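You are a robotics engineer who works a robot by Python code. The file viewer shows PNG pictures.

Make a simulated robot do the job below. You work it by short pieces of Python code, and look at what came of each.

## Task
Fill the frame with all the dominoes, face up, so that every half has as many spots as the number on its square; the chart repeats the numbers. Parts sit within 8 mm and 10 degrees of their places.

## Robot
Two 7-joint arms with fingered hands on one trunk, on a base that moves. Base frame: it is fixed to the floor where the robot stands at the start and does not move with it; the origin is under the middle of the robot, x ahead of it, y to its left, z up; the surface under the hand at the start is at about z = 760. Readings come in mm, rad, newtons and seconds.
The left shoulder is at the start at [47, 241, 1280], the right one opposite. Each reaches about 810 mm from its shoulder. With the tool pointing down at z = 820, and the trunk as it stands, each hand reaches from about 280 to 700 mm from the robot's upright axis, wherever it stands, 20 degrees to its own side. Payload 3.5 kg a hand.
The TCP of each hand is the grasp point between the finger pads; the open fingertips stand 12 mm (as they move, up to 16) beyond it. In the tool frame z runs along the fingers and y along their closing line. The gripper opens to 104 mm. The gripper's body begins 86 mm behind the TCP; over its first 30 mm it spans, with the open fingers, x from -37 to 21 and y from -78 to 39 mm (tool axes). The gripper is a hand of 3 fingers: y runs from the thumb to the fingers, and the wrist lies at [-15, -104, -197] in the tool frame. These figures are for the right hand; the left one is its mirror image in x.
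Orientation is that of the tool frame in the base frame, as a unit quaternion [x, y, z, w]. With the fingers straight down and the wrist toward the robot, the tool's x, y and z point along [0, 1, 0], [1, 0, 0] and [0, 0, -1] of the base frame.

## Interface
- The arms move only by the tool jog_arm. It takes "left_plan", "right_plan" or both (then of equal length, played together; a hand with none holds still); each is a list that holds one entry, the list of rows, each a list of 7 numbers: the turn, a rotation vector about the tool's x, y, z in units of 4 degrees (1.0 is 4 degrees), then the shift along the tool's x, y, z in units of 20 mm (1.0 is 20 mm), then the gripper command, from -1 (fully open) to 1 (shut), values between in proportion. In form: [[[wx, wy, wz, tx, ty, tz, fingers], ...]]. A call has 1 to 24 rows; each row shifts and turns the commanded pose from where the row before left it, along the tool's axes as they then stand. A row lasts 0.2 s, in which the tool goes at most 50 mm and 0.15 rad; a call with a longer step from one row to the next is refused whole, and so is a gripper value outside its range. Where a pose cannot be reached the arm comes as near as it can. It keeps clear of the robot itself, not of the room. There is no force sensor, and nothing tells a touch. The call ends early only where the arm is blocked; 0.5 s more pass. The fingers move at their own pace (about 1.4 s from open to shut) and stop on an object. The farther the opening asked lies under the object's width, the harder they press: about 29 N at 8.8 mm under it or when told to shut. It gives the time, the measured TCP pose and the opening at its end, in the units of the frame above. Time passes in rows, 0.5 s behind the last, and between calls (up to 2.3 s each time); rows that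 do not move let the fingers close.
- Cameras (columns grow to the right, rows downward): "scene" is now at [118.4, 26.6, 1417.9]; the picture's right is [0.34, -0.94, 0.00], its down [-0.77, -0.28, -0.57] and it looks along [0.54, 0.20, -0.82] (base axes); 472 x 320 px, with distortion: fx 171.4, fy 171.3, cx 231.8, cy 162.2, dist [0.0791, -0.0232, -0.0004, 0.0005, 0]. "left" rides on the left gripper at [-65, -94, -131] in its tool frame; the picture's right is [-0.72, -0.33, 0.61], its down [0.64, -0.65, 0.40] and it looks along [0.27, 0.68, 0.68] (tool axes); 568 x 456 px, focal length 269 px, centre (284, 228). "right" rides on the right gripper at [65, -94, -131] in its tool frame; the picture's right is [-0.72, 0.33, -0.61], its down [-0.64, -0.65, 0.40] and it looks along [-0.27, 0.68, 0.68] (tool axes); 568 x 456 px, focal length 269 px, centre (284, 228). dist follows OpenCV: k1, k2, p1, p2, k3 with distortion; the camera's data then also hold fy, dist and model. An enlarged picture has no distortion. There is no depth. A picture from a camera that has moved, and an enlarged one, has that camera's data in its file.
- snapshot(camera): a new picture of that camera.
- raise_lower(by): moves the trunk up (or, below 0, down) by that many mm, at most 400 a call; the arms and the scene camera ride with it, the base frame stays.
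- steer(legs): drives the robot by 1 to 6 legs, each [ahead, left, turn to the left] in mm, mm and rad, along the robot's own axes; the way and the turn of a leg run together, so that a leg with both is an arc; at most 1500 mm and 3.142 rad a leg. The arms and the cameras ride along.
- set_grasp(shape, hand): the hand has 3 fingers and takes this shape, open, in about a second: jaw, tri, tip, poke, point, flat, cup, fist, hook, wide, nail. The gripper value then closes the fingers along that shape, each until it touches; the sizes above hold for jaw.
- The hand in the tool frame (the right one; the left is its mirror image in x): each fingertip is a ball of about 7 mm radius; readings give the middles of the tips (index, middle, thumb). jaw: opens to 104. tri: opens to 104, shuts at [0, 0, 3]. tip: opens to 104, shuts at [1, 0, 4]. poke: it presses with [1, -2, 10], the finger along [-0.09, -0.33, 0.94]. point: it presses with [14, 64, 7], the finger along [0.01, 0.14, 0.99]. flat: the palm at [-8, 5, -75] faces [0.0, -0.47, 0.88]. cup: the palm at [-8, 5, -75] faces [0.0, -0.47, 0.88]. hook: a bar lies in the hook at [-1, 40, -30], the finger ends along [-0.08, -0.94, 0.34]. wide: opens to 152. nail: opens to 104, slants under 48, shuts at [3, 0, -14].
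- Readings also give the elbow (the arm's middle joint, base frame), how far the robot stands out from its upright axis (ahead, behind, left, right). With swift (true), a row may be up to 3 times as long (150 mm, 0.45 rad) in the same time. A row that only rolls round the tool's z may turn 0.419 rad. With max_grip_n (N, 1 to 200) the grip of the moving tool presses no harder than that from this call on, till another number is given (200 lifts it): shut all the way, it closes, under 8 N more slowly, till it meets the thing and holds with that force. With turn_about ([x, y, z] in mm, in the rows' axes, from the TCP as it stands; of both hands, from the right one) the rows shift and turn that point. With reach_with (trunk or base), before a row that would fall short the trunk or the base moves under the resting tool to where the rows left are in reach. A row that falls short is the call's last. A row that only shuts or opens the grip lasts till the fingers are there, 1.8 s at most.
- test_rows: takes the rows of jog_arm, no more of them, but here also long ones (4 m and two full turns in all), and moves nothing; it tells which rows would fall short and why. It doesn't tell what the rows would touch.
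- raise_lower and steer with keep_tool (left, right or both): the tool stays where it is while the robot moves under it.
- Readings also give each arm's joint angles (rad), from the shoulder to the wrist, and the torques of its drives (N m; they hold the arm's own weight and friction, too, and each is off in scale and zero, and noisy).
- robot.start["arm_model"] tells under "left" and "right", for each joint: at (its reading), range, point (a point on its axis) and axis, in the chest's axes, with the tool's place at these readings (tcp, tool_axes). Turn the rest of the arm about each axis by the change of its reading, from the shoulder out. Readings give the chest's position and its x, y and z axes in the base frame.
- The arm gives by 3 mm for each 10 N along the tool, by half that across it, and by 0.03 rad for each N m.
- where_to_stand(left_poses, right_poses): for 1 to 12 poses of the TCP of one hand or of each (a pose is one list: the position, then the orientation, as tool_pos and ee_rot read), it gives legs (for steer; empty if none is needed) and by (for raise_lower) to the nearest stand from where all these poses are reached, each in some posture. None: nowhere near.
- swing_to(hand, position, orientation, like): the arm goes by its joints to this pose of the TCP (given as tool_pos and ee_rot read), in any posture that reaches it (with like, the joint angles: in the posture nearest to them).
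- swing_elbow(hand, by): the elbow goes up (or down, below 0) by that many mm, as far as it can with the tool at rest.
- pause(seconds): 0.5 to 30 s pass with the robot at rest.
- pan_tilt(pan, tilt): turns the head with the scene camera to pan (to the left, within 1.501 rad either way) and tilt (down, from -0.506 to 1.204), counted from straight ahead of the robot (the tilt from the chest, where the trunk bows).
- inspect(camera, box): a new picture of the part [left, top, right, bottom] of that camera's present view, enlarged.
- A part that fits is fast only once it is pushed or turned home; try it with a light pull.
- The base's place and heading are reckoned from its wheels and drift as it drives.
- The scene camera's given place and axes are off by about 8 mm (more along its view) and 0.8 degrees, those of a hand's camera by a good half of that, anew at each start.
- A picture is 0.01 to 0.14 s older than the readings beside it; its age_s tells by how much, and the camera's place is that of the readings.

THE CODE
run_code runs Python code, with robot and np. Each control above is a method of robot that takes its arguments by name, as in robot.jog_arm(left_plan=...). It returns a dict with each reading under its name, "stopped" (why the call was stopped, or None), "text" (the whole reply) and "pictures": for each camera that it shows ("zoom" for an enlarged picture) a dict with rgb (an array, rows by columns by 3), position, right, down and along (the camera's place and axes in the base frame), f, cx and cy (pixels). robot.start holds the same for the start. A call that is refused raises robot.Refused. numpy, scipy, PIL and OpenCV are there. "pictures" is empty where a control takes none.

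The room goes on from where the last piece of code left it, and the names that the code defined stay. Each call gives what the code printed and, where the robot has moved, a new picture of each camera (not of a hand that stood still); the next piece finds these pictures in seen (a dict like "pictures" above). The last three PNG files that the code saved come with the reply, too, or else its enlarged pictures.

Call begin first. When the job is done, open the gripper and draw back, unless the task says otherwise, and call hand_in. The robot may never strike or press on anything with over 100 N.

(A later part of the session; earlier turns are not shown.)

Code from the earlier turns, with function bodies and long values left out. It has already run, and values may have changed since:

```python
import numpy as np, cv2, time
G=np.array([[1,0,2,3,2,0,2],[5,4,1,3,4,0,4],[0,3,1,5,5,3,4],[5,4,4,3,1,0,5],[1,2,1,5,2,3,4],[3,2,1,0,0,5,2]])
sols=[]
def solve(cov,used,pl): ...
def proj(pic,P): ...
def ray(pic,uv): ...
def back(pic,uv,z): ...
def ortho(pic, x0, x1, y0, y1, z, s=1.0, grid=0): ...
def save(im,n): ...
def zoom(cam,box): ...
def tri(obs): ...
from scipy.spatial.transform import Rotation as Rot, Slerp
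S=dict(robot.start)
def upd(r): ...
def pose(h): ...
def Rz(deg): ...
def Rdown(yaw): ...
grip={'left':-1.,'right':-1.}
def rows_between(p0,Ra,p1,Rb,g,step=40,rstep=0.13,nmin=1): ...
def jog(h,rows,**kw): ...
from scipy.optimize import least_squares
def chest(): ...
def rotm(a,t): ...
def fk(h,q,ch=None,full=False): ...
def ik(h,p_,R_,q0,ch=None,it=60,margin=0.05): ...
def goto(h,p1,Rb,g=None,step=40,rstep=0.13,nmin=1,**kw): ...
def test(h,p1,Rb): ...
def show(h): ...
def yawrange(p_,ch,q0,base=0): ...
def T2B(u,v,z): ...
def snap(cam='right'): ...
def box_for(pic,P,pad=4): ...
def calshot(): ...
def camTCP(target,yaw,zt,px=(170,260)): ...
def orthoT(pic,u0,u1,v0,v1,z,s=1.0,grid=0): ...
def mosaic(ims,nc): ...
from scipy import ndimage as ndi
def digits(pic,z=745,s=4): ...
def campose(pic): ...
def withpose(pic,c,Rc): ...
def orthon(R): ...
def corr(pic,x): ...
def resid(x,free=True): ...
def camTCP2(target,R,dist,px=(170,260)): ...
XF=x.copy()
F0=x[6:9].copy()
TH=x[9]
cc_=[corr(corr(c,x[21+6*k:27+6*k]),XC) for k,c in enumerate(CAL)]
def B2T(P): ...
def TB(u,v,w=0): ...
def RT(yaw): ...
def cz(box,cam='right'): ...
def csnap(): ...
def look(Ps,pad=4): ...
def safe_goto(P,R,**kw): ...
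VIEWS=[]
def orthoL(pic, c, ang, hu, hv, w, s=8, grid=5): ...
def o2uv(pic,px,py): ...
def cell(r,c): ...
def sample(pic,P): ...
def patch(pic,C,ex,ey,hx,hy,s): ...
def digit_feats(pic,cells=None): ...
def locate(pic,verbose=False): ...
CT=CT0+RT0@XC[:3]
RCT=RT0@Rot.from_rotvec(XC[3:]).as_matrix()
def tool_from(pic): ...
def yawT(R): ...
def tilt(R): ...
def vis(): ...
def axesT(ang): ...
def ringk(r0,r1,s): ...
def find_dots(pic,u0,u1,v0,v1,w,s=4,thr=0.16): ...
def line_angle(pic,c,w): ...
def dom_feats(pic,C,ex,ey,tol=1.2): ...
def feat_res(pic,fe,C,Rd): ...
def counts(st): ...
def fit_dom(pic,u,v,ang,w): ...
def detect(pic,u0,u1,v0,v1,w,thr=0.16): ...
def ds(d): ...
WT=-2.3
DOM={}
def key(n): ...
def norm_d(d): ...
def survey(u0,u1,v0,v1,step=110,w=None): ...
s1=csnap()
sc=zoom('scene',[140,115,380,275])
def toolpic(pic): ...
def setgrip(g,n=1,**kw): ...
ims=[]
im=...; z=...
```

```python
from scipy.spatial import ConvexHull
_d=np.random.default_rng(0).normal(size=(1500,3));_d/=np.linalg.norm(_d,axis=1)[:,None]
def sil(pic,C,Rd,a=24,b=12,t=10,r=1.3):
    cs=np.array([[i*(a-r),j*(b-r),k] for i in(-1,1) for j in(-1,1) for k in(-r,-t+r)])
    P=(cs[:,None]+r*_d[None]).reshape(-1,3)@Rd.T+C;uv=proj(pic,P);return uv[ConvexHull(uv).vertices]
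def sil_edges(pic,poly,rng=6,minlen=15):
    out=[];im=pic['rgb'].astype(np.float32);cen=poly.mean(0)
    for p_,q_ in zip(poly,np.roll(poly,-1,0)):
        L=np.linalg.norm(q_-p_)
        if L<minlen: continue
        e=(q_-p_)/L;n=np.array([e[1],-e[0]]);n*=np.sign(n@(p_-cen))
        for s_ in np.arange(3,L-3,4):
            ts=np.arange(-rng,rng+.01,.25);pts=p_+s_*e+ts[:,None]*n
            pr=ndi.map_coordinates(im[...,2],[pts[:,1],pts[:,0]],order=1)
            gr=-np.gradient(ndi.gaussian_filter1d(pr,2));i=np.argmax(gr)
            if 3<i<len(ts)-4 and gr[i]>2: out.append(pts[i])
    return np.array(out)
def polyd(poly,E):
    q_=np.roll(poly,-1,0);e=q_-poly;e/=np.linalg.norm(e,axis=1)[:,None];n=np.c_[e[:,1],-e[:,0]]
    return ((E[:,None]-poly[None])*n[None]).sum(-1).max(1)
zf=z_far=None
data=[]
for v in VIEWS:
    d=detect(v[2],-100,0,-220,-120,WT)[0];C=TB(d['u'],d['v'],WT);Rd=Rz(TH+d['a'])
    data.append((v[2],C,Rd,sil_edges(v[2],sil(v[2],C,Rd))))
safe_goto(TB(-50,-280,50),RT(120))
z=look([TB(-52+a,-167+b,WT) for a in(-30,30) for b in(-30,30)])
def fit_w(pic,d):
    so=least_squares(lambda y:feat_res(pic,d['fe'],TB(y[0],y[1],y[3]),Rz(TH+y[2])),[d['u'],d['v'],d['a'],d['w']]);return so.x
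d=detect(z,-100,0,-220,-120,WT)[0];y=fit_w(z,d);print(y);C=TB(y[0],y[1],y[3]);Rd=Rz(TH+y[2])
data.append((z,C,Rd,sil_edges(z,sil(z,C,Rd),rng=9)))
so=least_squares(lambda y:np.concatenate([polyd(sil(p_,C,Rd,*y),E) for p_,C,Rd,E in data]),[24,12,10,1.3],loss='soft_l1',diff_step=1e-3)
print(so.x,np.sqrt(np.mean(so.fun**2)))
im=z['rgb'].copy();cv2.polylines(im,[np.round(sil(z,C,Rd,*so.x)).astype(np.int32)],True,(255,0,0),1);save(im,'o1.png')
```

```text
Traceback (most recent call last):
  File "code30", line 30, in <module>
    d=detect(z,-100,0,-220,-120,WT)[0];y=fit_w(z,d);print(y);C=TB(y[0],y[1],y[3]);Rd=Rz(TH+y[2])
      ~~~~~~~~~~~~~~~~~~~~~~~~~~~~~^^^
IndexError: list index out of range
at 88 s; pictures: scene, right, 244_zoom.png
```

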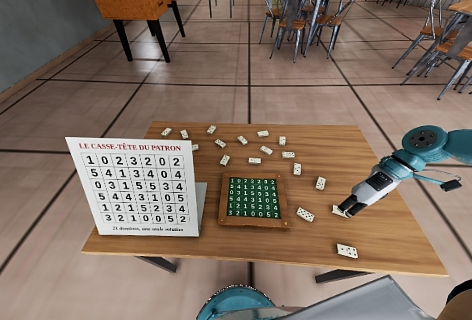

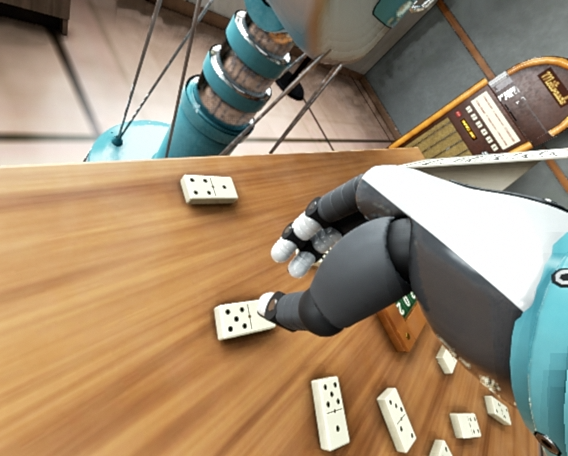

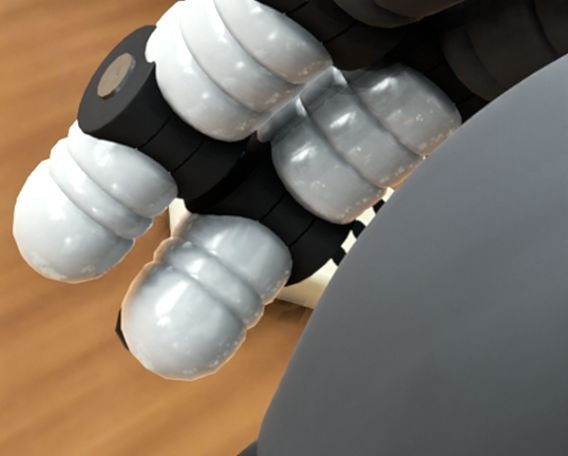

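```python
z=look([TB(-149+a,-257+b,WT) for a in(-30,30) for b in(-30,30)])
d=detect(z,-190,-110,-300,-220,WT)[0];y=fit_w(z,d);print(y);C=TB(y[0],y[1],y[3]);Rd=Rz(TH+y[2])
data.append((z,C,Rd,sil_edges(z,sil(z,C,Rd),rng=12)))
so=least_squares(lambda y:np.concatenate([polyd(sil(p_,C,Rd,*y),E) for p_,C,Rd,E in data]),[24,12,10,1.3],loss='soft_l1',diff_step=1e-3)
print(so.x,np.sqrt(np.mean(so.fun**2)))
im=z['rgb'].copy();cv2.polylines(im,[np.round(sil(z,C,Rd,*so.x)).astype(np.int32)],True,(255,0,0),1);save(np.hstack([im,z['rgb']]),'o1.png')
```

```text
[-147.85655972 -255.31625385   80.42778962   -1.59036171]
[24.12822682 12.13335027 11.1682129   1.69476795] 0.18352461132293157
at 88 s; pictures: o1.png
```

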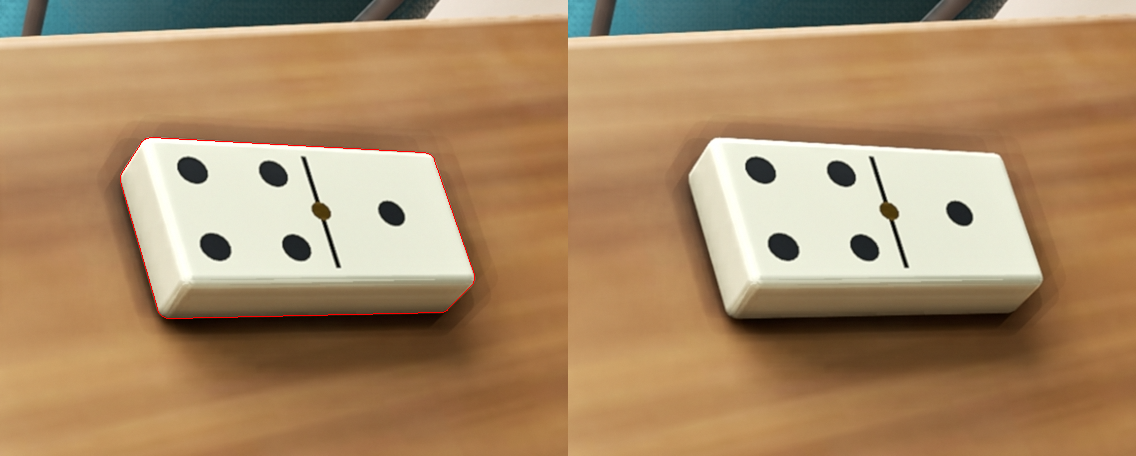

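```python
DA,DB,DT,DR=24.1,12.1,11.1,1.65
WT=-2.0
_d=_d[:500]
def sil_lines(pic,C,Rd):
    """sample points on the straight parts of the outline: (local point on the edge's axis, local edge direction)"""
    a,b,t,r=DA-DR,DB-DR,DT,DR
    c=Rd.T@(pic['position']-C);out=[]
    ctr=np.array([0,0,-t/2]);h=np.array([a,b,t/2-r]);cc=c-ctr
    for ax in range(3):
        o=[i for i in range(3) if i!=ax]
        for s0 in(-1,1):
            for s1 in(-1,1):
                v0=cc[o[0]]*s0>h[o[0]];v1=cc[o[1]]*s1>h[o[1]]
                if v0==v1: continue
                for tt in np.arange(-h[ax]+1,h[ax]-0.5,1.5):
                    p_=np.zeros(3);p_[ax]=tt;p_[o[0]]=s0*h[o[0]];p_[o[1]]=s1*h[o[1]]
                    e=np.eye(3)[ax];n=np.cross(e,p_-cc);n/=np.linalg.norm(n)
                    if n@p_<0:n=-n
                    out.append((p_+ctr,e,n))
    return out
def edge_feats(pic,C,Rd,rng=1.5):
    sl=sil_lines(pic,C,Rd);ts=np.arange(-rng-0.8,rng+0.81,0.05)
    p_=np.array([s[0] for s in sl]);e=np.array([s[1] for s in sl]);n=np.array([s[2] for s in sl])
    P=(p_[:,None]+(DR+ts)[None,:,None]*n[:,None])@Rd.T+C
    im,ok=sample(pic,P);out=[]
    for i in range(len(sl)):
        if not ok[i].all(): continue
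        pr=ndi.gaussian_filter1d(im[i,:,2],2);gr=-np.gradient(pr);j=np.argmax(gr)
        if not 14<j<len(ts)-15: continue
        ins=im[i,j-12:j-7].mean(0);ou=im[i,j+8:j+14].mean(0)
        if ins[2]<ou[2]+35 or ins[2]>0.97*ins[1] or ins[2]<0.55*ins[0]: continue
        if not(ou[2]<0.62*ou[0] or (ou[1]>ou[0]+8)): continue
        k=slice(j-6,j+7);t=(ts[k]*gr[k]).sum()/gr[k].sum()
        out.append((p_[i],e[i],n[i],proj(pic,(p_[i]+(DR+t)*n[i])@Rd.T+C)))
    return out
def edge_res(pic,ed,C,Rd):
    if not ed: return np.zeros(0)
    p_,e,n,uv=[np.array([s[i] for s in ed]) for i in range(4)]
    d=ray(pic,uv)@Rd;c=Rd.T@(pic['position']-C);m=np.cross(e,d);m/=np.linalg.norm(m,axis=1)[:,None];m*=np.sign((m*n).sum(1))[:,None]
    return ((c-p_)*m).sum(1)-DR
def fit6(pic,C,Rd,sp=(5,5,1.5),sr=(0.003,0.003,0.2),edges=True,its=3):
    """6-dof fit of a tile near (C,Rd); priors in the tile's axes"""
    C0,R0_=C.copy(),Rd.copy();x=np.zeros(6);mk=lambda y:(C0+R0_@y[:3],R0_@Rot.from_rotvec(y[3:]).as_matrix())
    for it in range(its):
        C,Rd=mk(x);fe,st=dom_feats(pic,C,Rd[:,0],Rd[:,1]);ed=edge_feats(pic,C,Rd,1.5 if it<its-1 else 0.6) if edges else []
        if len(fe)+len(ed)/5<2: return None
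        def rs(y):
            C,Rd=mk(y);return np.r_[feat_res(pic,fe,C,Rd)/0.04,edge_res(pic,ed,C,Rd)/0.12]
        def full(y):
            r=rs(y);s_=2.0 if it==its-1 else 12
            return np.r_[np.sign(r)*s_*np.sqrt(np.log1p((r/s_)**2)),y/np.r_[sp,sr]]
        so=least_squares(full,x,x_scale=[1,1,1,.02,.02,.02]);x=so.x
    C,Rd=mk(x);r=rs(x)
    return dict(C=C,R=Rd,fe=fe,ed=ed,st=st,n=counts(st),rms=np.sqrt(np.median(r**2)),sd=np.sqrt(np.diag(np.linalg.inv(so.jac.T@so.jac))))
def draw(pic,C,Rd,col=(255,0,0),im=None):
    im=pic['rgb'].copy() if im is None else im
    cv2.polylines(im,[np.round(sil(pic,C,Rd,DA,DB,DT,DR)*8).astype(np.int32)],True,col,1,cv2.LINE_AA,3);return im
def dbox(C,Rd,m=6): return [C+Rd@[i*(24+m),j*(12+m),k] for i in(-1,1) for j in(-1,1) for k in(0,-11)]
def angT(Rd): x_=Rz(-TH)@Rd[:,0];return np.degrees(np.arctan2(x_[1],x_[0]))
def wrap(a): return (a+180)%360-180
def measure_table(k,tol=12):
    """find tile k near its listed place; returns fit, picture"""
    d=DOM[k];C=TB(d['u'],d['v'],WT);Rd=Rz(TH+d['a']);z=look(dbox(C,Rd,tol))
    best=None
    cands=[(u,v) for u,v,sc in find_dots(z,d['u']-tol,d['u']+tol,d['v']-tol,d['v']+tol,WT,thr=0.06)]+[(d['u'],d['v'])]
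    for u,v in cands:
        a=line_angle(z,(u,v),WT);a=d['a']+(a-d['a']+90)%180-90
        if abs(a-d['a'])>25: a=d['a']
        f=fit6(z,TB(u,v,WT),Rz(TH+a))
        if f and (best is None or len(f['fe'])+len(f['ed'])/5>len(best['fe'])+len(best['ed'])/5): best=f
    return best,z
def rel(pic,f):
    p_,R_=tool_from(pic);return R_.T@(f['C']-p_),R_.T@f['R']
def rs_(c,R): 
    x_=R[:,0]*np.sign(R[0,0]);return 'rel %s yaw %.2f tilt %s'%(c.round(2),np.degrees(np.arctan2(x_[1],x_[0])),np.degrees(R[:2,2]).round(2))
def gw(w): return 1-2*w/104
d=DOM[(5,5)];yw=wrap(d['a']+90);print(yw)
goto('right',TB(-50,-250,60),RT(130),g=gw(38))
safe_goto(TB(d['u'],d['v'],25),RT(yw))
f,z=measure_table((5,5));print(f['n'],len(f['fe']),len(f['ed']),f['rms'],f['sd'].round(3),B2T(f['C']),angT(f['R']),rs_(*rel(z,f)))
save(draw(z,f['C'],f['R']),'o1.png')
```

```text
147.47321719774675
(None, 5) 12 69 0.21589484046681262 [0.049 0.082 0.132 0.002 0.002 0.001] [ -52.26394112 -167.7119322    -1.81819818] 57.47194794493815 rel [ 0.5  -0.93 27.14] yaw 0.21 tilt [ 0.   -0.28]
at 89 s; pictures: scene, right, o1.png
```

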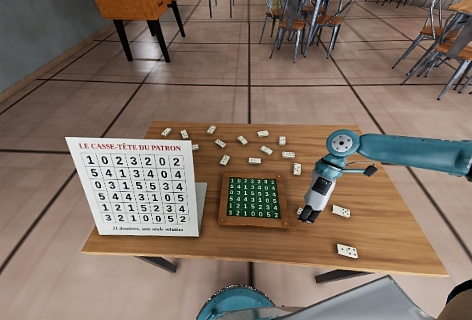

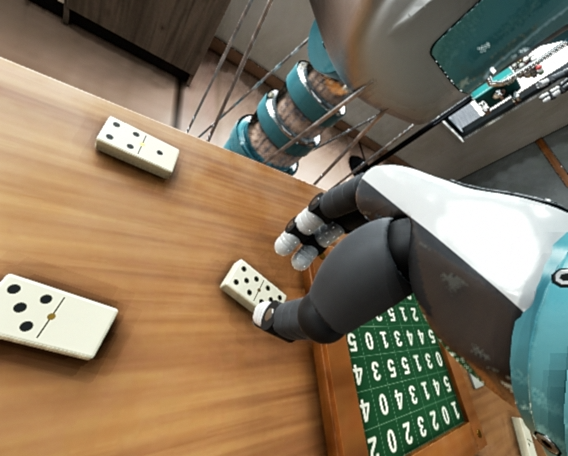

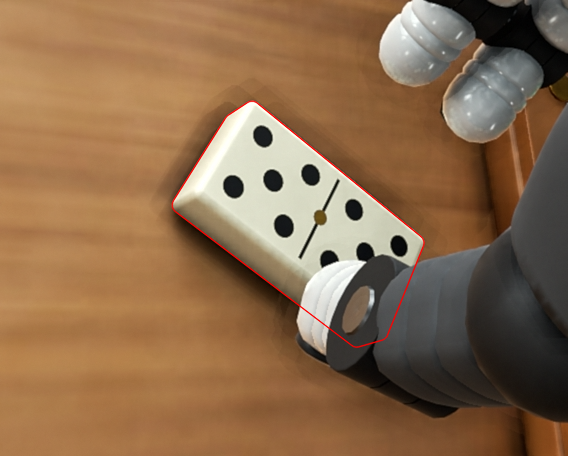

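```python
def tmove(d,yaw=0,g=None,n=1,rv=None,**kw):
    """shift in tool axes (mm), turn about tool z (deg)"""
    if g is not None: grip['right']=g
    w=np.array([0,0,yaw],float) if rv is None else np.array(rv,float)
    return jog('right',[[*(w/4/n),*(np.array(d,float)/20/n),grip['right']]]*n,**kw)
def yawrel(R): x_=R[:,0]*np.sign(R[0,0]);return np.degrees(np.arctan2(x_[1],x_[0]))
def remeasure(c,R,sp=(2,2,1.5),sr=(0.004,0.004,0.1)):
    s=csnap();p_,R_=tool_from(s);C=p_+R_@c;Rd=R_@R
    z=cz(box_for(s,dbox(C,Rd,5)));f=fit6(z,C,Rd,sp,sr);return f,z
c,R=rel(z,f)
tmove(c-[0,0,1.5],yawrel(R),n=3)
f,z=remeasure(np.array([0,0,1.5]),Rot.from_euler('z',-yawrel(R),degrees=True).as_matrix()@R);c,R=rel(z,f)
print(f['n'],len(f['fe']),len(f['ed']),f['rms'],f['sd'].round(3),B2T(f['C']),rs_(c,R));show('right')
save(draw(z,f['C'],f['R']),'o1.png')
```

```text
(5, 5) 14 56 0.10885349012630204 [0.055 0.087 0.118 0.002 0.002 0.001] [ -51.83401946 -165.9882759    -2.1489727 ] rel [-1.49  0.14  1.65] yaw 0.14 tilt [ 0.02 -0.03]
right [479.1, 55.1, 773.2] [-0.606, 0.795, -0.001, 0.002] w 38.0 [[9.2, 25.4, 4.7], [-9.6, 26.2, 4.4], [-0.6, -27.0, 3.3]] q [0.834, 1.222, -1.218, 1.827, 1.834, -1.271, -1.826] t 90.4
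at 90 s; pictures: scene, right, o1.png
```

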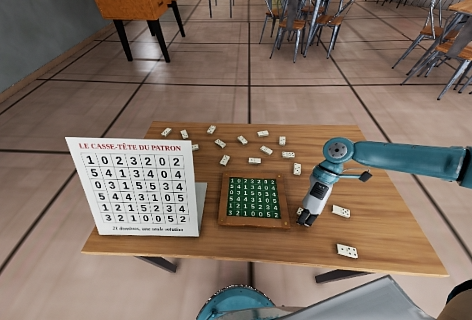

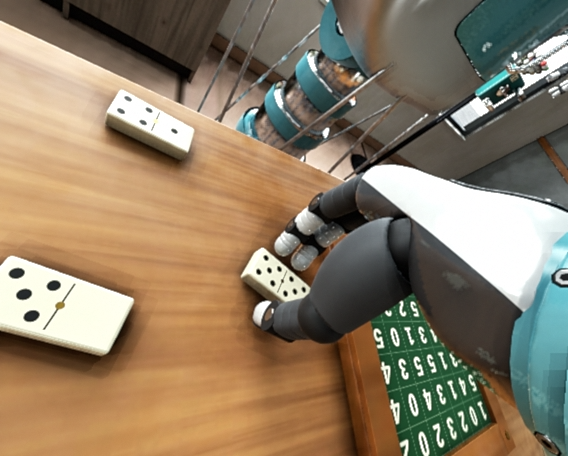

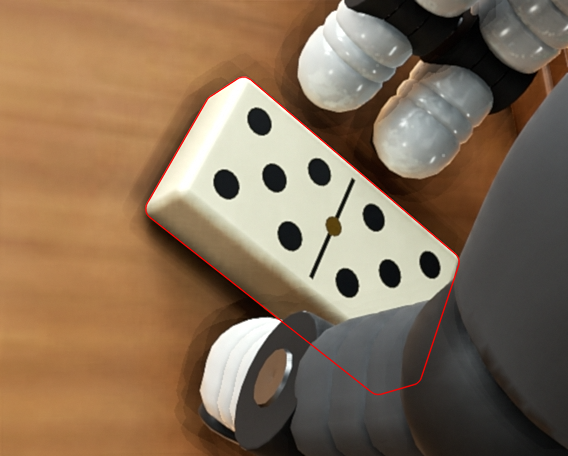

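```python
setgrip(1.0,max_grip_n=6);show('right')
f,z=remeasure(c,R,sr=(0.1,0.1,0.1));c,R=rel(z,f);print(len(f['fe']),len(f['ed']),f['rms'],f['sd'].round(3),B2T(f['C']),rs_(c,R));i1=draw(z,f['C'],f['R'])
tmove([0,0,-16],n=3);show('right')
f,z=remeasure(c,R,sr=(0.1,0.1,0.1));c,R=rel(z,f);print(len(f['fe']),len(f['ed']),f['rms'],f['sd'].round(3),B2T(f['C']),rs_(c,R));i2=draw(z,f['C'],f['R'])
upd(robot.pause(seconds=5))
f,z=remeasure(c,R,sr=(0.1,0.1,0.1));c,R=rel(z,f);print(len(f['fe']),len(f['ed']),f['rms'],f['sd'].round(3),B2T(f['C']),rs_(c,R));show('right')
save(np.hstack([i1,i2]),'o1.png')
```

```text
right [479.2, 55.2, 773.6] [-0.607, 0.795, -0.001, 0.002] w 21.3 [[8.7, 17.3, 4.1], [-9.8, 17.6, 3.9], [0.1, -18.2, 2.8]] q [0.836, 1.223, -1.218, 1.829, 1.834, -1.269, -1.824] t 91.7
10 42 0.12666119106895635 [0.066 0.114 0.157 0.003 0.003 0.002] [ -51.02945564 -166.66524328   -2.08676918] rel [-1.28 -0.77  1.93] yaw 1.78 tilt [0.05 0.55]
right [476.7, 55.7, 789.3] [-0.607, 0.795, -0.001, 0.002] w 21.0 [[8.7, 17.3, 4.1], [-9.8, 17.6, 3.9], [-0.2, -18.5, 2.8]] q [0.848, 1.246, -1.203, 1.869, 1.847, -1.288, -1.799] t 93.4
9 42 0.11969807832853001 [0.064 0.12  0.161 0.003 0.003 0.002] [ -52.75642944 -165.68790038   13.05727776] rel [-1.07 -0.62  1.74] yaw 1.72 tilt [ 0.44 -0.01]
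9 41 0.14385367214528508 [0.065 0.122 0.166 0.003 0.003 0.002] [ -52.22069657 -165.60354225   12.91532983] rel [-1.5  -0.9   1.88] yaw 0.14 tilt [ 0.31 -0.92]
right [476.7, 55.6, 789.3] [-0.607, 0.795, -0.001, 0.002] w 20.2 [[8.7, 17.3, 4.1], [-9.8, 17.6, 3.9], [-1.4, -18.9, 2.9]] q [0.848, 1.246, -1.203, 1.869, 1.847, -1.288, -1.799] t 98.4
at 98 s; pictures: scene, right, o1.png
```

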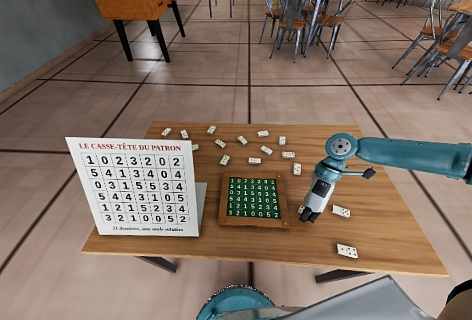

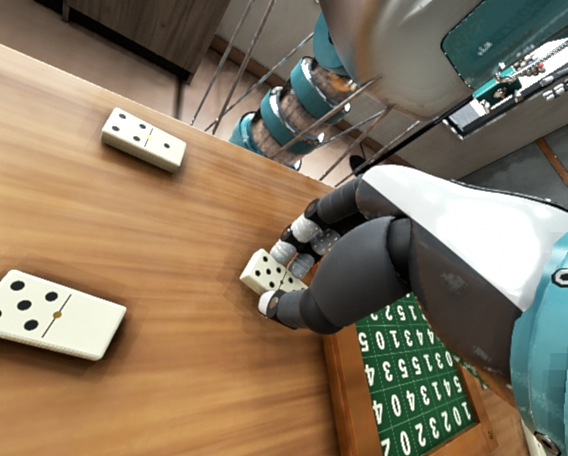

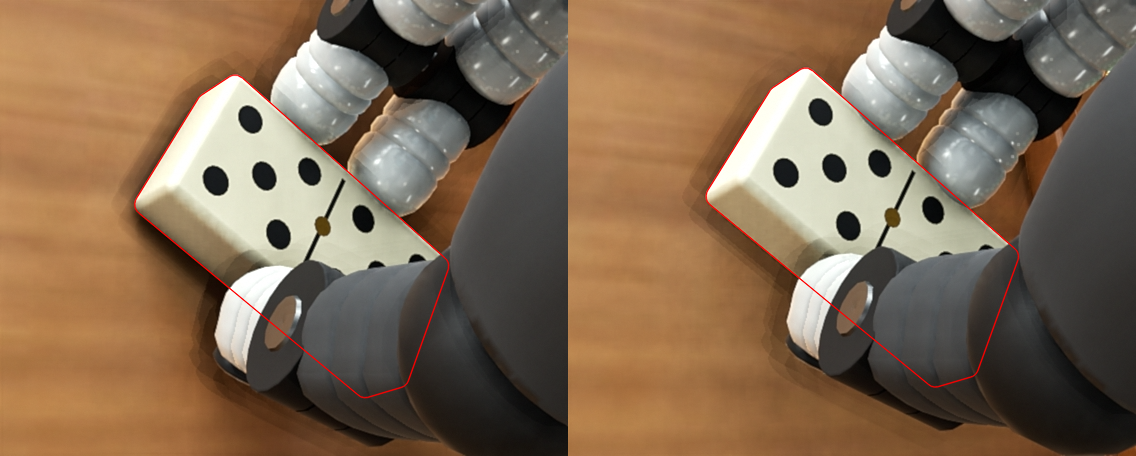

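```python
def held(tag=''):
    global c,R,f,z
    f,z=remeasure(c,R,sr=(0.1,0.1,0.1));c,R=rel(z,f)
    print(tag,len(f['fe']),len(f['ed']),round(f['rms'],2),B2T(f['C']).round(1),rs_(c,R),'w',S['right_gripper_width'],S['right_fingertips'],S['time'])
for i in range(2):
    upd(robot.pause(seconds=5));held('wait')
tmove([0,0,14.5],n=3);held('down')
setgrip(gw(32));held('open')
tmove(c-[0,0,3.5],yawrel(R));c=np.array([0,0,3.5]);held('pre')
setgrip(1.0,max_grip_n=6);held('closed')
tmove([0,0,-5],n=2);held('lift')
for i in range(3):
    upd(robot.pause(seconds=4));held('wait')
save(draw(z,f['C'],f['R']),'o1.png')
```

```text
wait 9 40 0.16 [ -52.8 -166.    12.9] rel [-0.92 -0.63  1.94] yaw 1.13 tilt [-0.29 -1.41] w 20.2 [[8.7, 17.3, 4.1], [-8.0, 17.1, 4.4], [-0.1, -18.3, 3.3]] 103.4
wait 9 41 0.18 [ -52.8 -166.    12.9] rel [-0.91 -0.64  1.93] yaw 1.13 tilt [-0.28 -1.38] w 20.2 [[8.7, 17.3, 4.1], [-8.0, 17.1, 4.4], [-0.1, -18.3, 3.3]] 108.4
down 9 39 0.13 [ -52.7 -166.6   -0.9] rel [-0.99 -0.5   2.11] yaw 1.15 tilt [-0.25 -1.47] w 20.2 [[8.7, 17.3, 4.1], [-8.0, 17.1, 4.4], [-0.1, -18.3, 3.3]] 109.4
open 14 57 0.19 [ -53.  -166.4   -1.4] rel [-0.92 -0.21  2.88] yaw 0.52 tilt [ 0.01 -0.02] w 30.3 [[8.8, 22.7, 3.9], [-7.6, 23.1, 3.2], [-0.7, -23.8, 3.0]] 110.7
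pre 14 59 0.16 [ -52.9 -165.6   -1.5] rel [ 0.33 -0.09  2.86] yaw 0.01 tilt [0.02 0.01] w 30.4 [[7.8, 23.2, 3.7], [-7.6, 23.1, 3.2], [-0.7, -23.8, 3.0]] 111.2
closed 9 44 0.16 [ -53.  -165.5   -1.4] rel [0.37 0.12 2.83] yaw 1.08 tilt [-0.22 -0.04] w 19.7 [[8.4, 16.8, 4.1], [-9.0, 16.9, 3.5], [0.4, -17.7, 2.3]] 112.4
lift 9 43 0.13 [ -52.5 -165.5    3.8] rel [ 0.49 -0.15  2.7 ] yaw 1.15 tilt [ 0.8  -1.28] w 19.8 [[8.4, 16.8, 4.1], [-9.0, 16.9, 3.5], [0.4, -17.7, 2.3]] 113.1
wait 9 42 0.13 [ -52.5 -165.6    3.7] rel [ 0.49 -0.18  2.67] yaw 0.26 tilt [ 0.63 -1.22] w 19.8 [[9.3, 16.6, 3.5], [-9.0, 16.9, 3.5], [0.4, -17.7, 2.3]] 117.1
wait 9 42 0.16 [ -52.6 -165.5    3.4] rel [ 0.52 -0.03  2.98] yaw 0.01 tilt [-1.58  0.06] w 18.1 [[8.2, 17.1, 4.2], [-8.7, 18.1, 5.6], [0.4, -17.7, 2.3]] 121.1
wait 9 42 0.16 [ -52.5 -165.7    3.5] rel [ 0.59 -0.22  2.9 ] yaw 0.33 tilt [ 0.19 -0.94] w 18.7 [[8.2, 17.1, 4.2], [-8.0, 17.3, 4.1], [0.4, -17.7, 2.3]] 125.1
at 125 s; pictures: scene, right, o1.png
```

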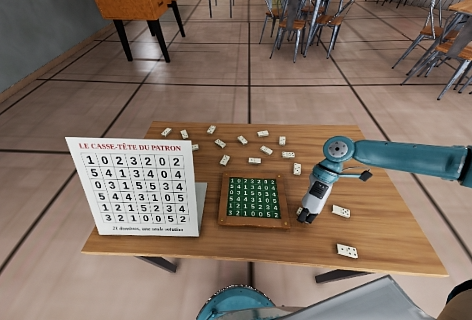

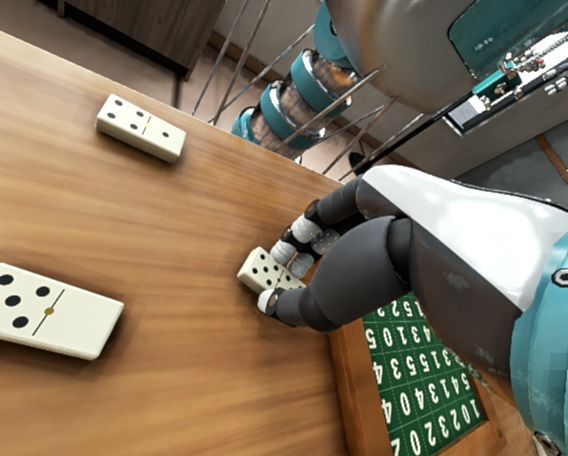

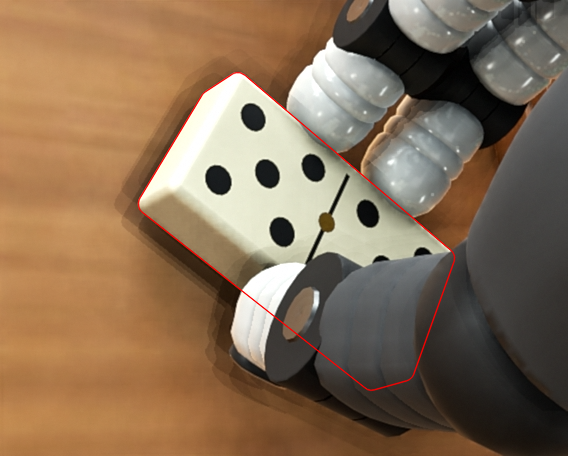

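```python
tmove([0,0,5.2],n=2);held('down')
setgrip(gw(34));held('open')
def setdom(k,f):
    t=B2T(f['C']);a=angT(f['R']);DOM[k].update(u=t[0],v=t[1],a=a)
setdom((5,5),f)
tmove([0,0,-60],n=3)
safe_goto(TB(0,-200,200),RT(60));show('right')
ims=[]
for pan,tl in((-1.4,0.7),(-0.7,0.6),(0.6,0.6)):
    upd(robot.pan_tilt(pan=pan,tilt=tl));ims.append(snap('scene')['rgb'])
save(mosaic(ims,3),'o1.png')
```

```text
down 9 43 0.1 [ -52.2 -166.3   -1.8] rel [ 0.59 -0.21  2.59] yaw 0.39 tilt [0.1  0.04] w 18.8 [[8.2, 17.1, 4.2], [-8.0, 17.3, 4.1], [0.4, -17.7, 2.3]] 125.8
open 14 56 0.18 [ -52.4 -166.    -1.8] rel [ 0.47 -0.26  2.27] yaw 0.27 tilt [ 0.02 -0.02] w 31.0 [[8.7, 23.9, 5.0], [-8.1, 23.4, 4.0], [0.0, -25.0, 3.0]] 127.1
right [538.9, 39.2, 972.1] [0.116, 0.993, -0.002, -0.002] w 31.0 [[8.7, 23.9, 5.0], [-8.1, 23.4, 4.0], [0.0, -25.0, 3.0]] q [0.915, 1.95, -0.984, 2.332, 1.885, -0.642, -0.38] t 131.0
at 136 s; pictures: scene, right, o1.png
```

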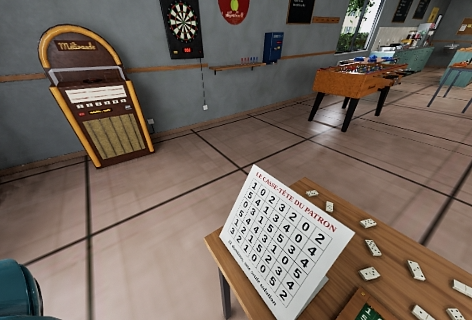

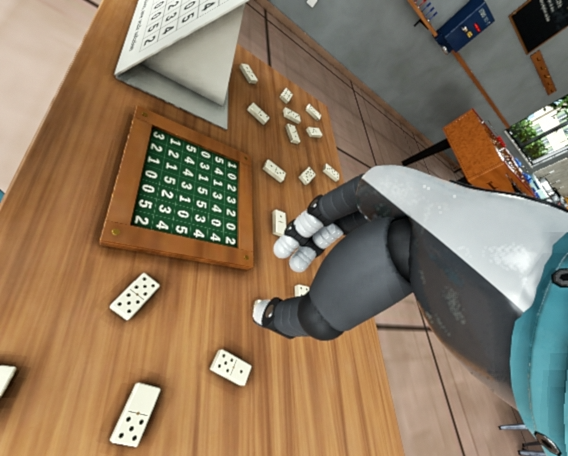

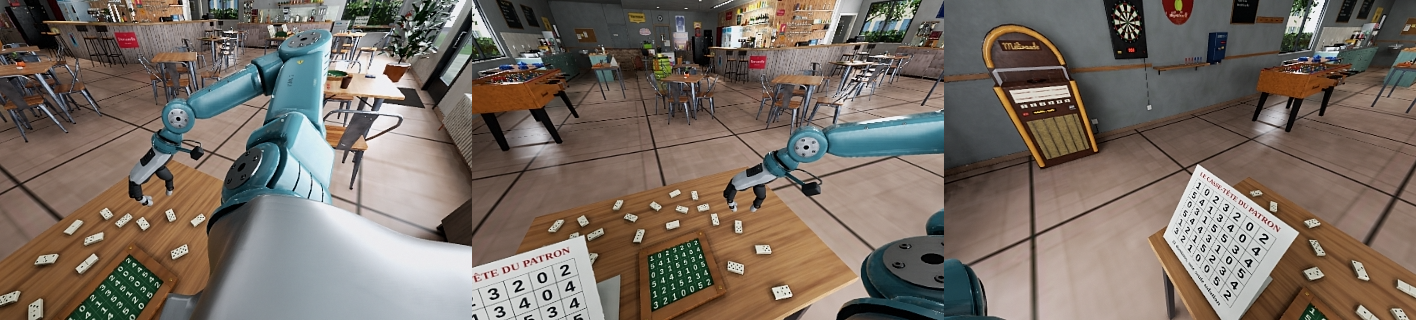

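```python
def robT():
    x_,y_,h=S['robot x, y, heading'];t=B2T([x_,y_,0]);return t[0],t[1],wrap(np.degrees(h)-TH)
def drive(u=None,v=None,h=None):
    u0,v0,h0=robT();legs=[]
    if u is not None:
        d=Rz(-h0)@[u-u0,v-v0,0];legs.append([float(d[0]),float(d[1]),0.])
    if h is not None: legs.append([0.,0.,float(np.radians(wrap(h-h0)))])
    upd(robot.steer(legs=legs));print('robot at',np.round(robT(),1))
print(robT())
upd(robot.raise_lower(by=250));show('right');show('left')
upd(robot.pan_tilt(pan=0,tilt=0.8))
drive(-560,100,-10)
drive(-560,850,-90)
```

```text
(np.float64(-445.95997526303955), np.float64(18.273744832171552), np.float64(20.214394857625308))
right [536.8, 40.2, 1220.1] [0.115, 0.993, -0.002, -0.002] w 31.0 [[8.7, 23.9, 5.0], [-8.1, 23.4, 4.0], [0.0, -25.0, 3.0]] q [0.684, 1.763, -0.822, 2.194, 1.794, -0.744, -0.3] t 139.6
left [-340.9, 729.9, 1277.9] [-0.235, 0.972, 0.002, -0.001] w 103.8 [[-6.2, 58.3, 2.9], [11.0, 58.7, 3.6], [0.4, -59.2, 1.9]] q [-0.215, 0.777, 1.597, 1.913, 0.316, -2.005, 0.112] t 139.6
robot at [-561.8  101.6  -10.8]
robot at [-569.7  819.7  -86.9]
at 151 s; pictures: scene, right, left
```

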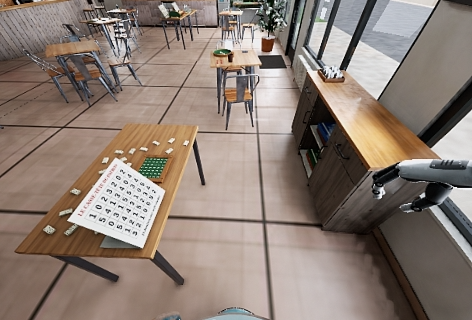

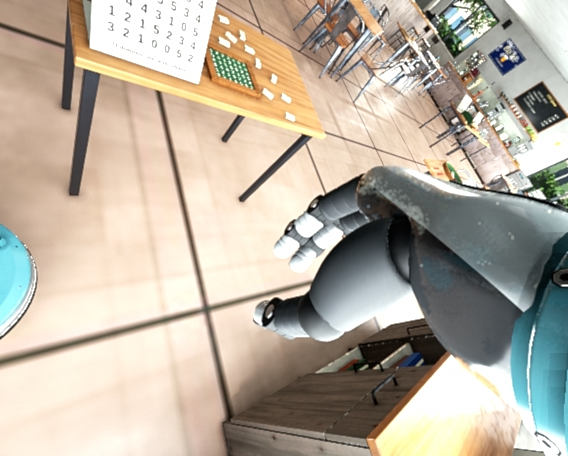

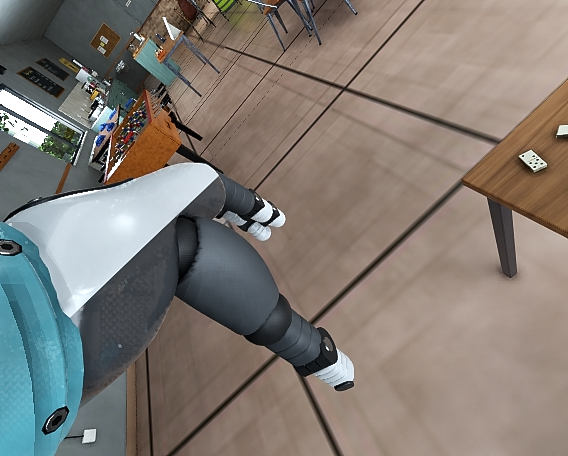

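```python
drive(780,880,-178)
drive(780,150)
upd(robot.pan_tilt(pan=0,tilt=0.95))
```

```text
robot at [ 731.6  859.1 -179.3]
robot at [ 775.3  159.9 -179.5]
at 167 s; pictures: scene, right, left
```

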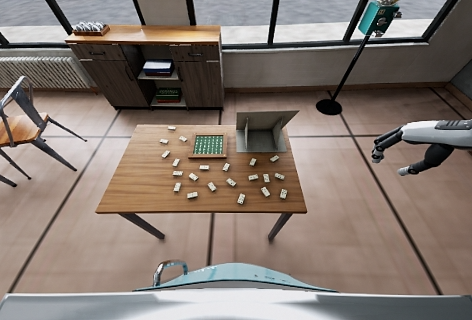

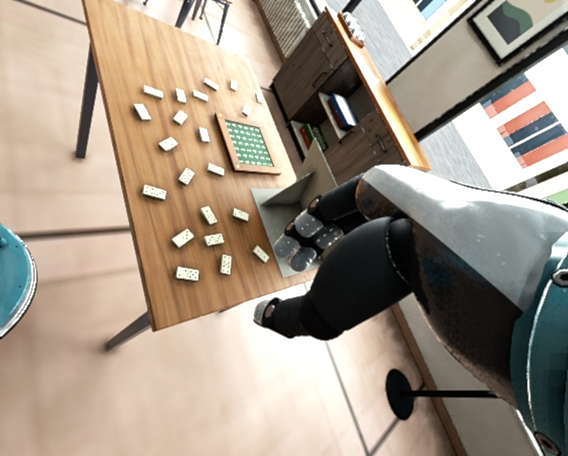

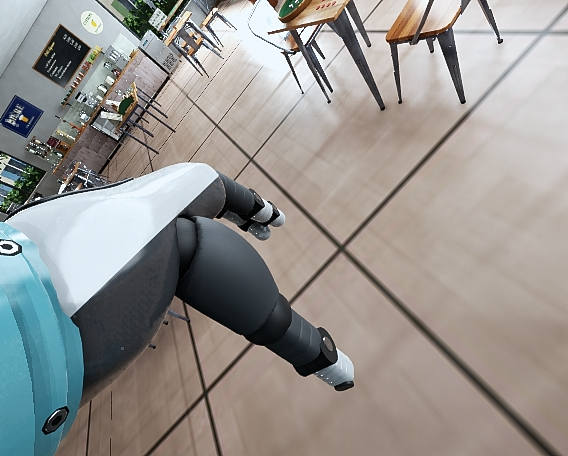

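```python
TPL=orthoT(cc_[9],-72,72,-84,84,XF[8],1.5) if False else None
_F,_T=F0.copy(),TH
TPL=cv2.cvtColor(orthoT(cc_[9],-70,70,-82,82,F0[2],1.5),cv2.COLOR_RGB2GRAY)
def shiftT(du,dv,da):
    global F0,TH
    F0=TB(du,dv,0);TH=TH+da
def reloc(rng=90,arng=6):
    global F0,TH
    z=look([TB(a,b) for a in(-75-rng,75+rng) for b in(-87-rng,87+rng)]);best=(-1,)
    T0=TH
    for da in np.arange(-arng,arng+.1,0.5):
        TH=T0+da;im=cv2.cvtColor(orthoT(z,-70-rng,70+rng,-82-rng,82+rng,F0[2],1.5),cv2.COLOR_RGB2GRAY)
        m=cv2.matchTemplate(im,TPL,cv2.TM_CCOEFF_NORMED);i,j=np.unravel_index(m.argmax(),m.shape)
        if m.max()>best[0]: best=(m.max(),da,rng-i/1.5,rng-j/1.5)
    TH=T0
    if best[0]<0.4: print('reloc failed',best);return False
    TH=T0+best[1];shiftT(best[2],best[3],0)
    z=look([TB(a,b) for a in(-78,78) for b in(-90,90)]);fe=digit_feats(z)
    if len(fe)>8:
        A=np.array([B2T(a)[:2] for a,b in fe]);B=np.array([B2T(back(z,b,F0[2]))[:2] for a,b in fe])
        so=least_squares(lambda y:(A@Rz(y[2])[:2,:2].T+y[:2]-B).ravel(),np.zeros(3),loss='soft_l1');shiftT(*so.x)
    print('reloc',np.round(best,2),len(fe),F0.round(1),round(TH,2),'robot',np.round(robT(),1));return True
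reloc()
```

```text
reloc [  0.91  -0.5  -25.33   5.33] 35 [453.6 229.6 774. ] 16.79 robot [ 800.3  156.3 -179.3]
at 167 s; pictures: 325_zoom.png, 327_zoom.png
```

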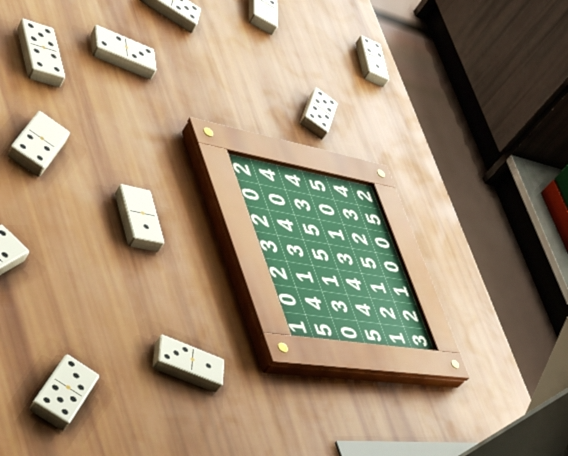

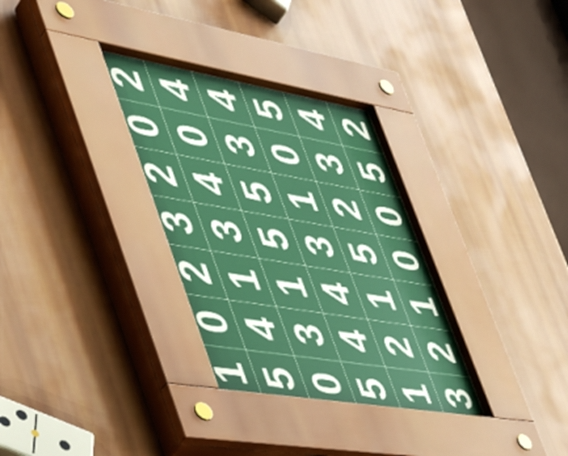

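```python
TGT={}
for i,(k,a,b) in enumerate(sols[0]):
    ca,cb=cell(*a),cell(*b);hi,lo=(ca,cb) if G[a]>=G[b] else (cb,ca)
    TGT[k]=dict(name=chr(65+i),u=(ca+cb)[0]/2,v=(ca+cb)[1]/2,a=round(np.degrees(np.arctan2(*(hi-lo)[::-1]))),vert=a[1]==b[1],cells=(a,b))
for k,t in TGT.items():
    d=DOM[k];st=t['a']-90 if t['vert'] else t['a']
    pk=wrap(180-(st-d['a'])-180)
    print(t['name'],k,round(t['u'],1),round(t['v'],1),t['a'],'V' if t['vert'] else 'H','| now',round(d['u']),round(d['v']),round(d['a']),'| far pick yaw (robot rel.)',round(pk),'| near pick yaw',round(wrap((90 if t['vert'] else 0)-(t['a']-d['a']))))
z=look([TB(a,b,w) for a in(-160,60) for b in(140,480) for w in(-13,290)]);zA=z
zS=zoom('scene',[225,95,305,165])
save(np.vstack([cv2.resize(zS['rgb'],(568,384)),zA['rgb']]),'o1.png')
```

```text
A (1, 5) 49.5 74.3 180 V | now 69 -246 154 | far pick yaw (robot rel.) 64 | near pick yaw 64
B (0, 4) 49.5 49.5 180 V | now 225 -63 53 | far pick yaw (robot rel.) -37 | near pick yaw -37
C (1, 2) 49.5 24.8 0 V | now 229 260 105 | far pick yaw (robot rel.) -165 | near pick yaw -165
D (3, 3) 49.5 0.0 0 V | now 234 330 4 | far pick yaw (robot rel.) 94 | near pick yaw 94
E (2, 4) 49.5 -24.8 180 V | now 285 -136 172 | far pick yaw (robot rel.) 82 | near pick yaw 82
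F (0, 2) 61.9 -61.9 -90 H | now 128 264 -26 | far pick yaw (robot rel.) 64 | near pick yaw 64
G (0, 3) 24.8 -49.5 180 V | now 311 317 -152 | far pick yaw (robot rel.) 118 | near pick yaw 118
H (4, 4) 24.8 -74.3 0 V | now 220 401 68 | far pick yaw (robot rel.) 158 | near pick yaw 158
I (0, 5) 0.0 74.3 180 V | now -32 -281 -108 | far pick yaw (robot rel.) 162 | near pick yaw 162
J (3, 4) 0.0 49.5 180 V | now 349 193 -19 | far pick yaw (robot rel.) -109 | near pick yaw -109
K (1, 4) 0.0 24.8 180 V | now -149 -257 -100 | far pick yaw (robot rel.) 170 | near pick yaw 170
L (5, 5) 12.4 -12.4 90 H | now -52 -166 57 | far pick yaw (robot rel.) -33 | near pick yaw -33
M (3, 5) -24.8 0.0 180 V | now 259 142 51 | far pick yaw (robot rel.) -39 | near pick yaw -39
N (0, 1) -12.4 -37.1 90 H | now 164 -11 87 | far pick yaw (robot rel.) -3 | near pick yaw -3
O (4, 5) -24.8 -74.3 0 V | now 202 -150 -93 | far pick yaw (robot rel.) -3 | near pick yaw -3
P (1, 3) -49.5 74.3 180 V | now 162 113 -21 | far pick yaw (robot rel.) -111 | near pick yaw -111
Q (2, 2) -49.5 49.5 0 V | now 284 41 36 | far pick yaw (robot rel.) 126 | near pick yaw 126
R (1, 1) -49.5 24.8 0 V | now 104 391 -55 | far pick yaw (robot rel.) 35 | near pick yaw 35
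S (2, 3) -37.1 -37.1 -90 H | now 131 -174 169 | far pick yaw (robot rel.) -101 | near pick yaw -101
T (0, 0) -61.9 -12.4 90 H | now 331 -54 105 | far pick yaw (robot rel.) 15 | near pick yaw 15
U (2, 5) -61.9 -61.9 90 H | now 322 405 158 | far pick yaw (robot rel.) 68 | near pick yaw 68
at 167 s; pictures: o1.png
```

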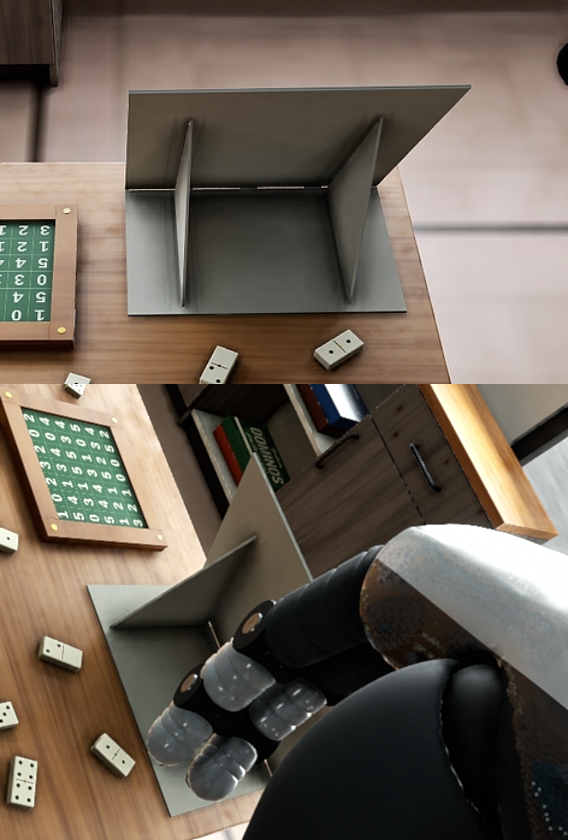

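```python
def relyaw(yT): return (yT-robT()[2]+130)%360-130
def curyaw(): return relyaw(yawT(pose('right')[1]))
def path_rows(way,step=40,start=None):
    """way: list of (u,v,w,yawT)"""
    p0,Ra=pose('right') if start is None else start
    y0=relyaw(yawT(Ra));rows=[];h=robT()[2]
    for (u,v,w,y) in way:
        p1=TB(u,v,w);y1=relyaw(y);n=int(max(1,np.ceil(abs(y1-y0)/90)))
        pa=p0.copy()
        for i in range(1,n+1):
            pb=pa+(p1-pa)*i/n;Rb=RT(h+y0+(y1-y0)*i/n)
            rows+=rows_between(p0,Ra,pb,Rb,grip['right'],step);p0,Ra=pb,Rb
        y0=y1
    return rows
def coarse(way):
    rows=path_rows(way,step=120)
    # merge so that at most 24 rows are tested
    if len(rows)>24:
        p0,Ra=pose('right');y0=relyaw(yawT(Ra));rows=[];h=robT()[2]
        for (u,v,w,y) in way:
            p1=TB(u,v,w);y1=relyaw(y);n=int(max(1,np.ceil(abs(y1-y0)/90)));pa=p0.copy()
            for i in range(1,n+1):
                pb=pa+(p1-pa)*i/n;Rb=RT(h+y0+(y1-y0)*i/n)
                rows+=rows_between(p0,Ra,pb,Rb,grip['right'],150,0.45);p0,Ra=pb,Rb
            y0=y1
    return robot.test_rows(right_plan=[[[float(x) for x in r] for r in rows]])['text']
class Fail(Exception): pass
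def go(way,g=None,also=[],step=40):
    if g is not None: grip['right']=g
    t=coarse(way+also)
    if not t.startswith('every'): raise Fail('unreachable %s: %s'%(np.round(way[-1]),t[:300]))
    r=jog('right',path_rows(way,step))
    if r.get('stopped'): raise Fail('stopped '+str(r['stopped']))
    e=np.linalg.norm(pose('right')[0]-TB(*way[-1][:3]))
    if e>7: raise Fail('off by %.1f'%e)
def here():
    p_,R_=pose('right');t=B2T(p_);return t[0],t[1],t[2],yawT(R_)
H={}
def hmeas(tag=None,sr=(0.1,0.1,0.1),sp=(2,2,1.5)):
    f,z=remeasure(H['c'],H['R'],sp=sp,sr=sr)
    H['z']=z
    if f is None or len(f['fe'])+len(f['ed'])/5<4: raise Fail('tile not seen in hand')
    H['c'],H['R']=rel(z,f);H['f']=f
    if tag: print(' ',tag,len(f['fe']),len(f['ed']),round(f['rms'],2),B2T(f['C']).round(1),round(angT(f['R']),1),rs_(H['c'],H['R']),'w',S['right_gripper_width'])
    return f
def flatR(R):
    # the same tile, lying flat (R in tool axes)
    Rt=pose('right')[1];return Rt.T@Rz(TH+angT(Rt@R))
def pick(k,yaw,topz=1.5,wt=60,xoff=0,tol=12):
    d=DOM[k];yaw=yaw+((d['a']+90-yaw+90)%180-90)
    u0,v0,w0,y0=here();wt=max(wt,0)
    way=([(u0,v0,wt,y0)] if w0<wt-10 else [])+[(d['u'],d['v'],max(wt,min(w0,wt+40)),yaw),(d['u'],d['v'],30,yaw)]
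    go(way,g=gw(37),also=[(d['u'],d['v'],-3,yaw)])
    f,z=measure_table(k,tol);H['z']=z
    if f is None or len(f['fe'])<3: raise Fail('tile not found')
    exp=d['n'];got=f['n']
    if any(g_ is not None and g_!=e for g_,e in zip(got,exp)): raise Fail('spots %s, expected %s'%(got,exp))
    c,R=rel(z,f);setdom(k,f);H.update(k=k)
    print('pick',k,got,len(f['fe']),len(f['ed']),B2T(f['C']).round(1),rs_(c,R))
    if abs(B2T(f['C'])[2]-WT)>3.5: raise Fail('height odd')
    tg=np.array([xoff,0,topz])
    if np.hypot(*(c-tg)[:2])>4 or abs(yawrel(R))>4:
        tmove([c[0]-xoff,c[1],c[2]-topz-16],yawrel(R),n=int(abs(yawrel(R))//7)+2);R=Rz(-yawrel(R))@R;c=tg+[0,0,16]
    tmove(c-tg-[0,0,0.5],yawrel(R),n=3);H.update(c=tg+[0,0,0.5],R=flatR(Rz(-yawrel(R))@R))
    for i in range(5):
        hmeas(sr=(0.004,0.004,0.1));e=H['c']-tg
        if abs(e[0])<1.5 and abs(e[1])<1.0 and abs(e[2])<0.5 and abs(yawrel(H['R']))<1.5: break
        yr=yawrel(H['R']);tmove(e,yr);H.update(c=tg.copy(),R=flatR(Rz(-yr)@H['R']))
    setgrip(1.0,max_grip_n=6)
    tmove([0,0,-24],n=4);hmeas('lifted')
    if not 16<S['right_gripper_width']<25 or abs(H['c'][2]-topz)>2: raise Fail('grip odd')
def put(u,v,yaw,wt=60):
    k=H['k'];u0,v0,w0,y0=here()
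    go(([(u0,v0,wt,y0)] if w0<wt-10 else [])+[(u,v,wt,yaw),(u,v,14,yaw)],also=[(u,v,-3,yaw)])
    f=hmeas();h=B2T(f['C'])[2]-WT
    if abs(H['c'][2])>6: raise Fail('tile slipped')
    tmove([0,0,h-0.2],n=4)
    setgrip(gw(36));H['R']=flatR(H['R']);f=hmeas('put',sr=(0.004,0.004,0.1));setdom(k,f);H['k']=None
    tmove([0,0,-50],n=3)
drive(655,120,180)
upd(robot.raise_lower(by=-250));show('right');print(np.round(here(),1),np.round(robT(),1),S['chest position'])
```

```text
robot at [649.5 124.4 179.7]
right [614.7, 782.8, 972.6] [0.956, -0.293, 0.001, -0.001] w 31.0 [[8.7, 23.9, 5.0], [-8.1, 23.4, 4.0], [0.0, -25.0, 3.0]] q [0.791, 1.983, -0.909, 2.337, 1.929, -0.574, -0.415] t 172.5
[ 314.   483.1  198.6 -140.9] [649.3 124.4 179.7] [994.2, 519.0, 1182.5]
at 172 s; pictures: scene, right, left
```

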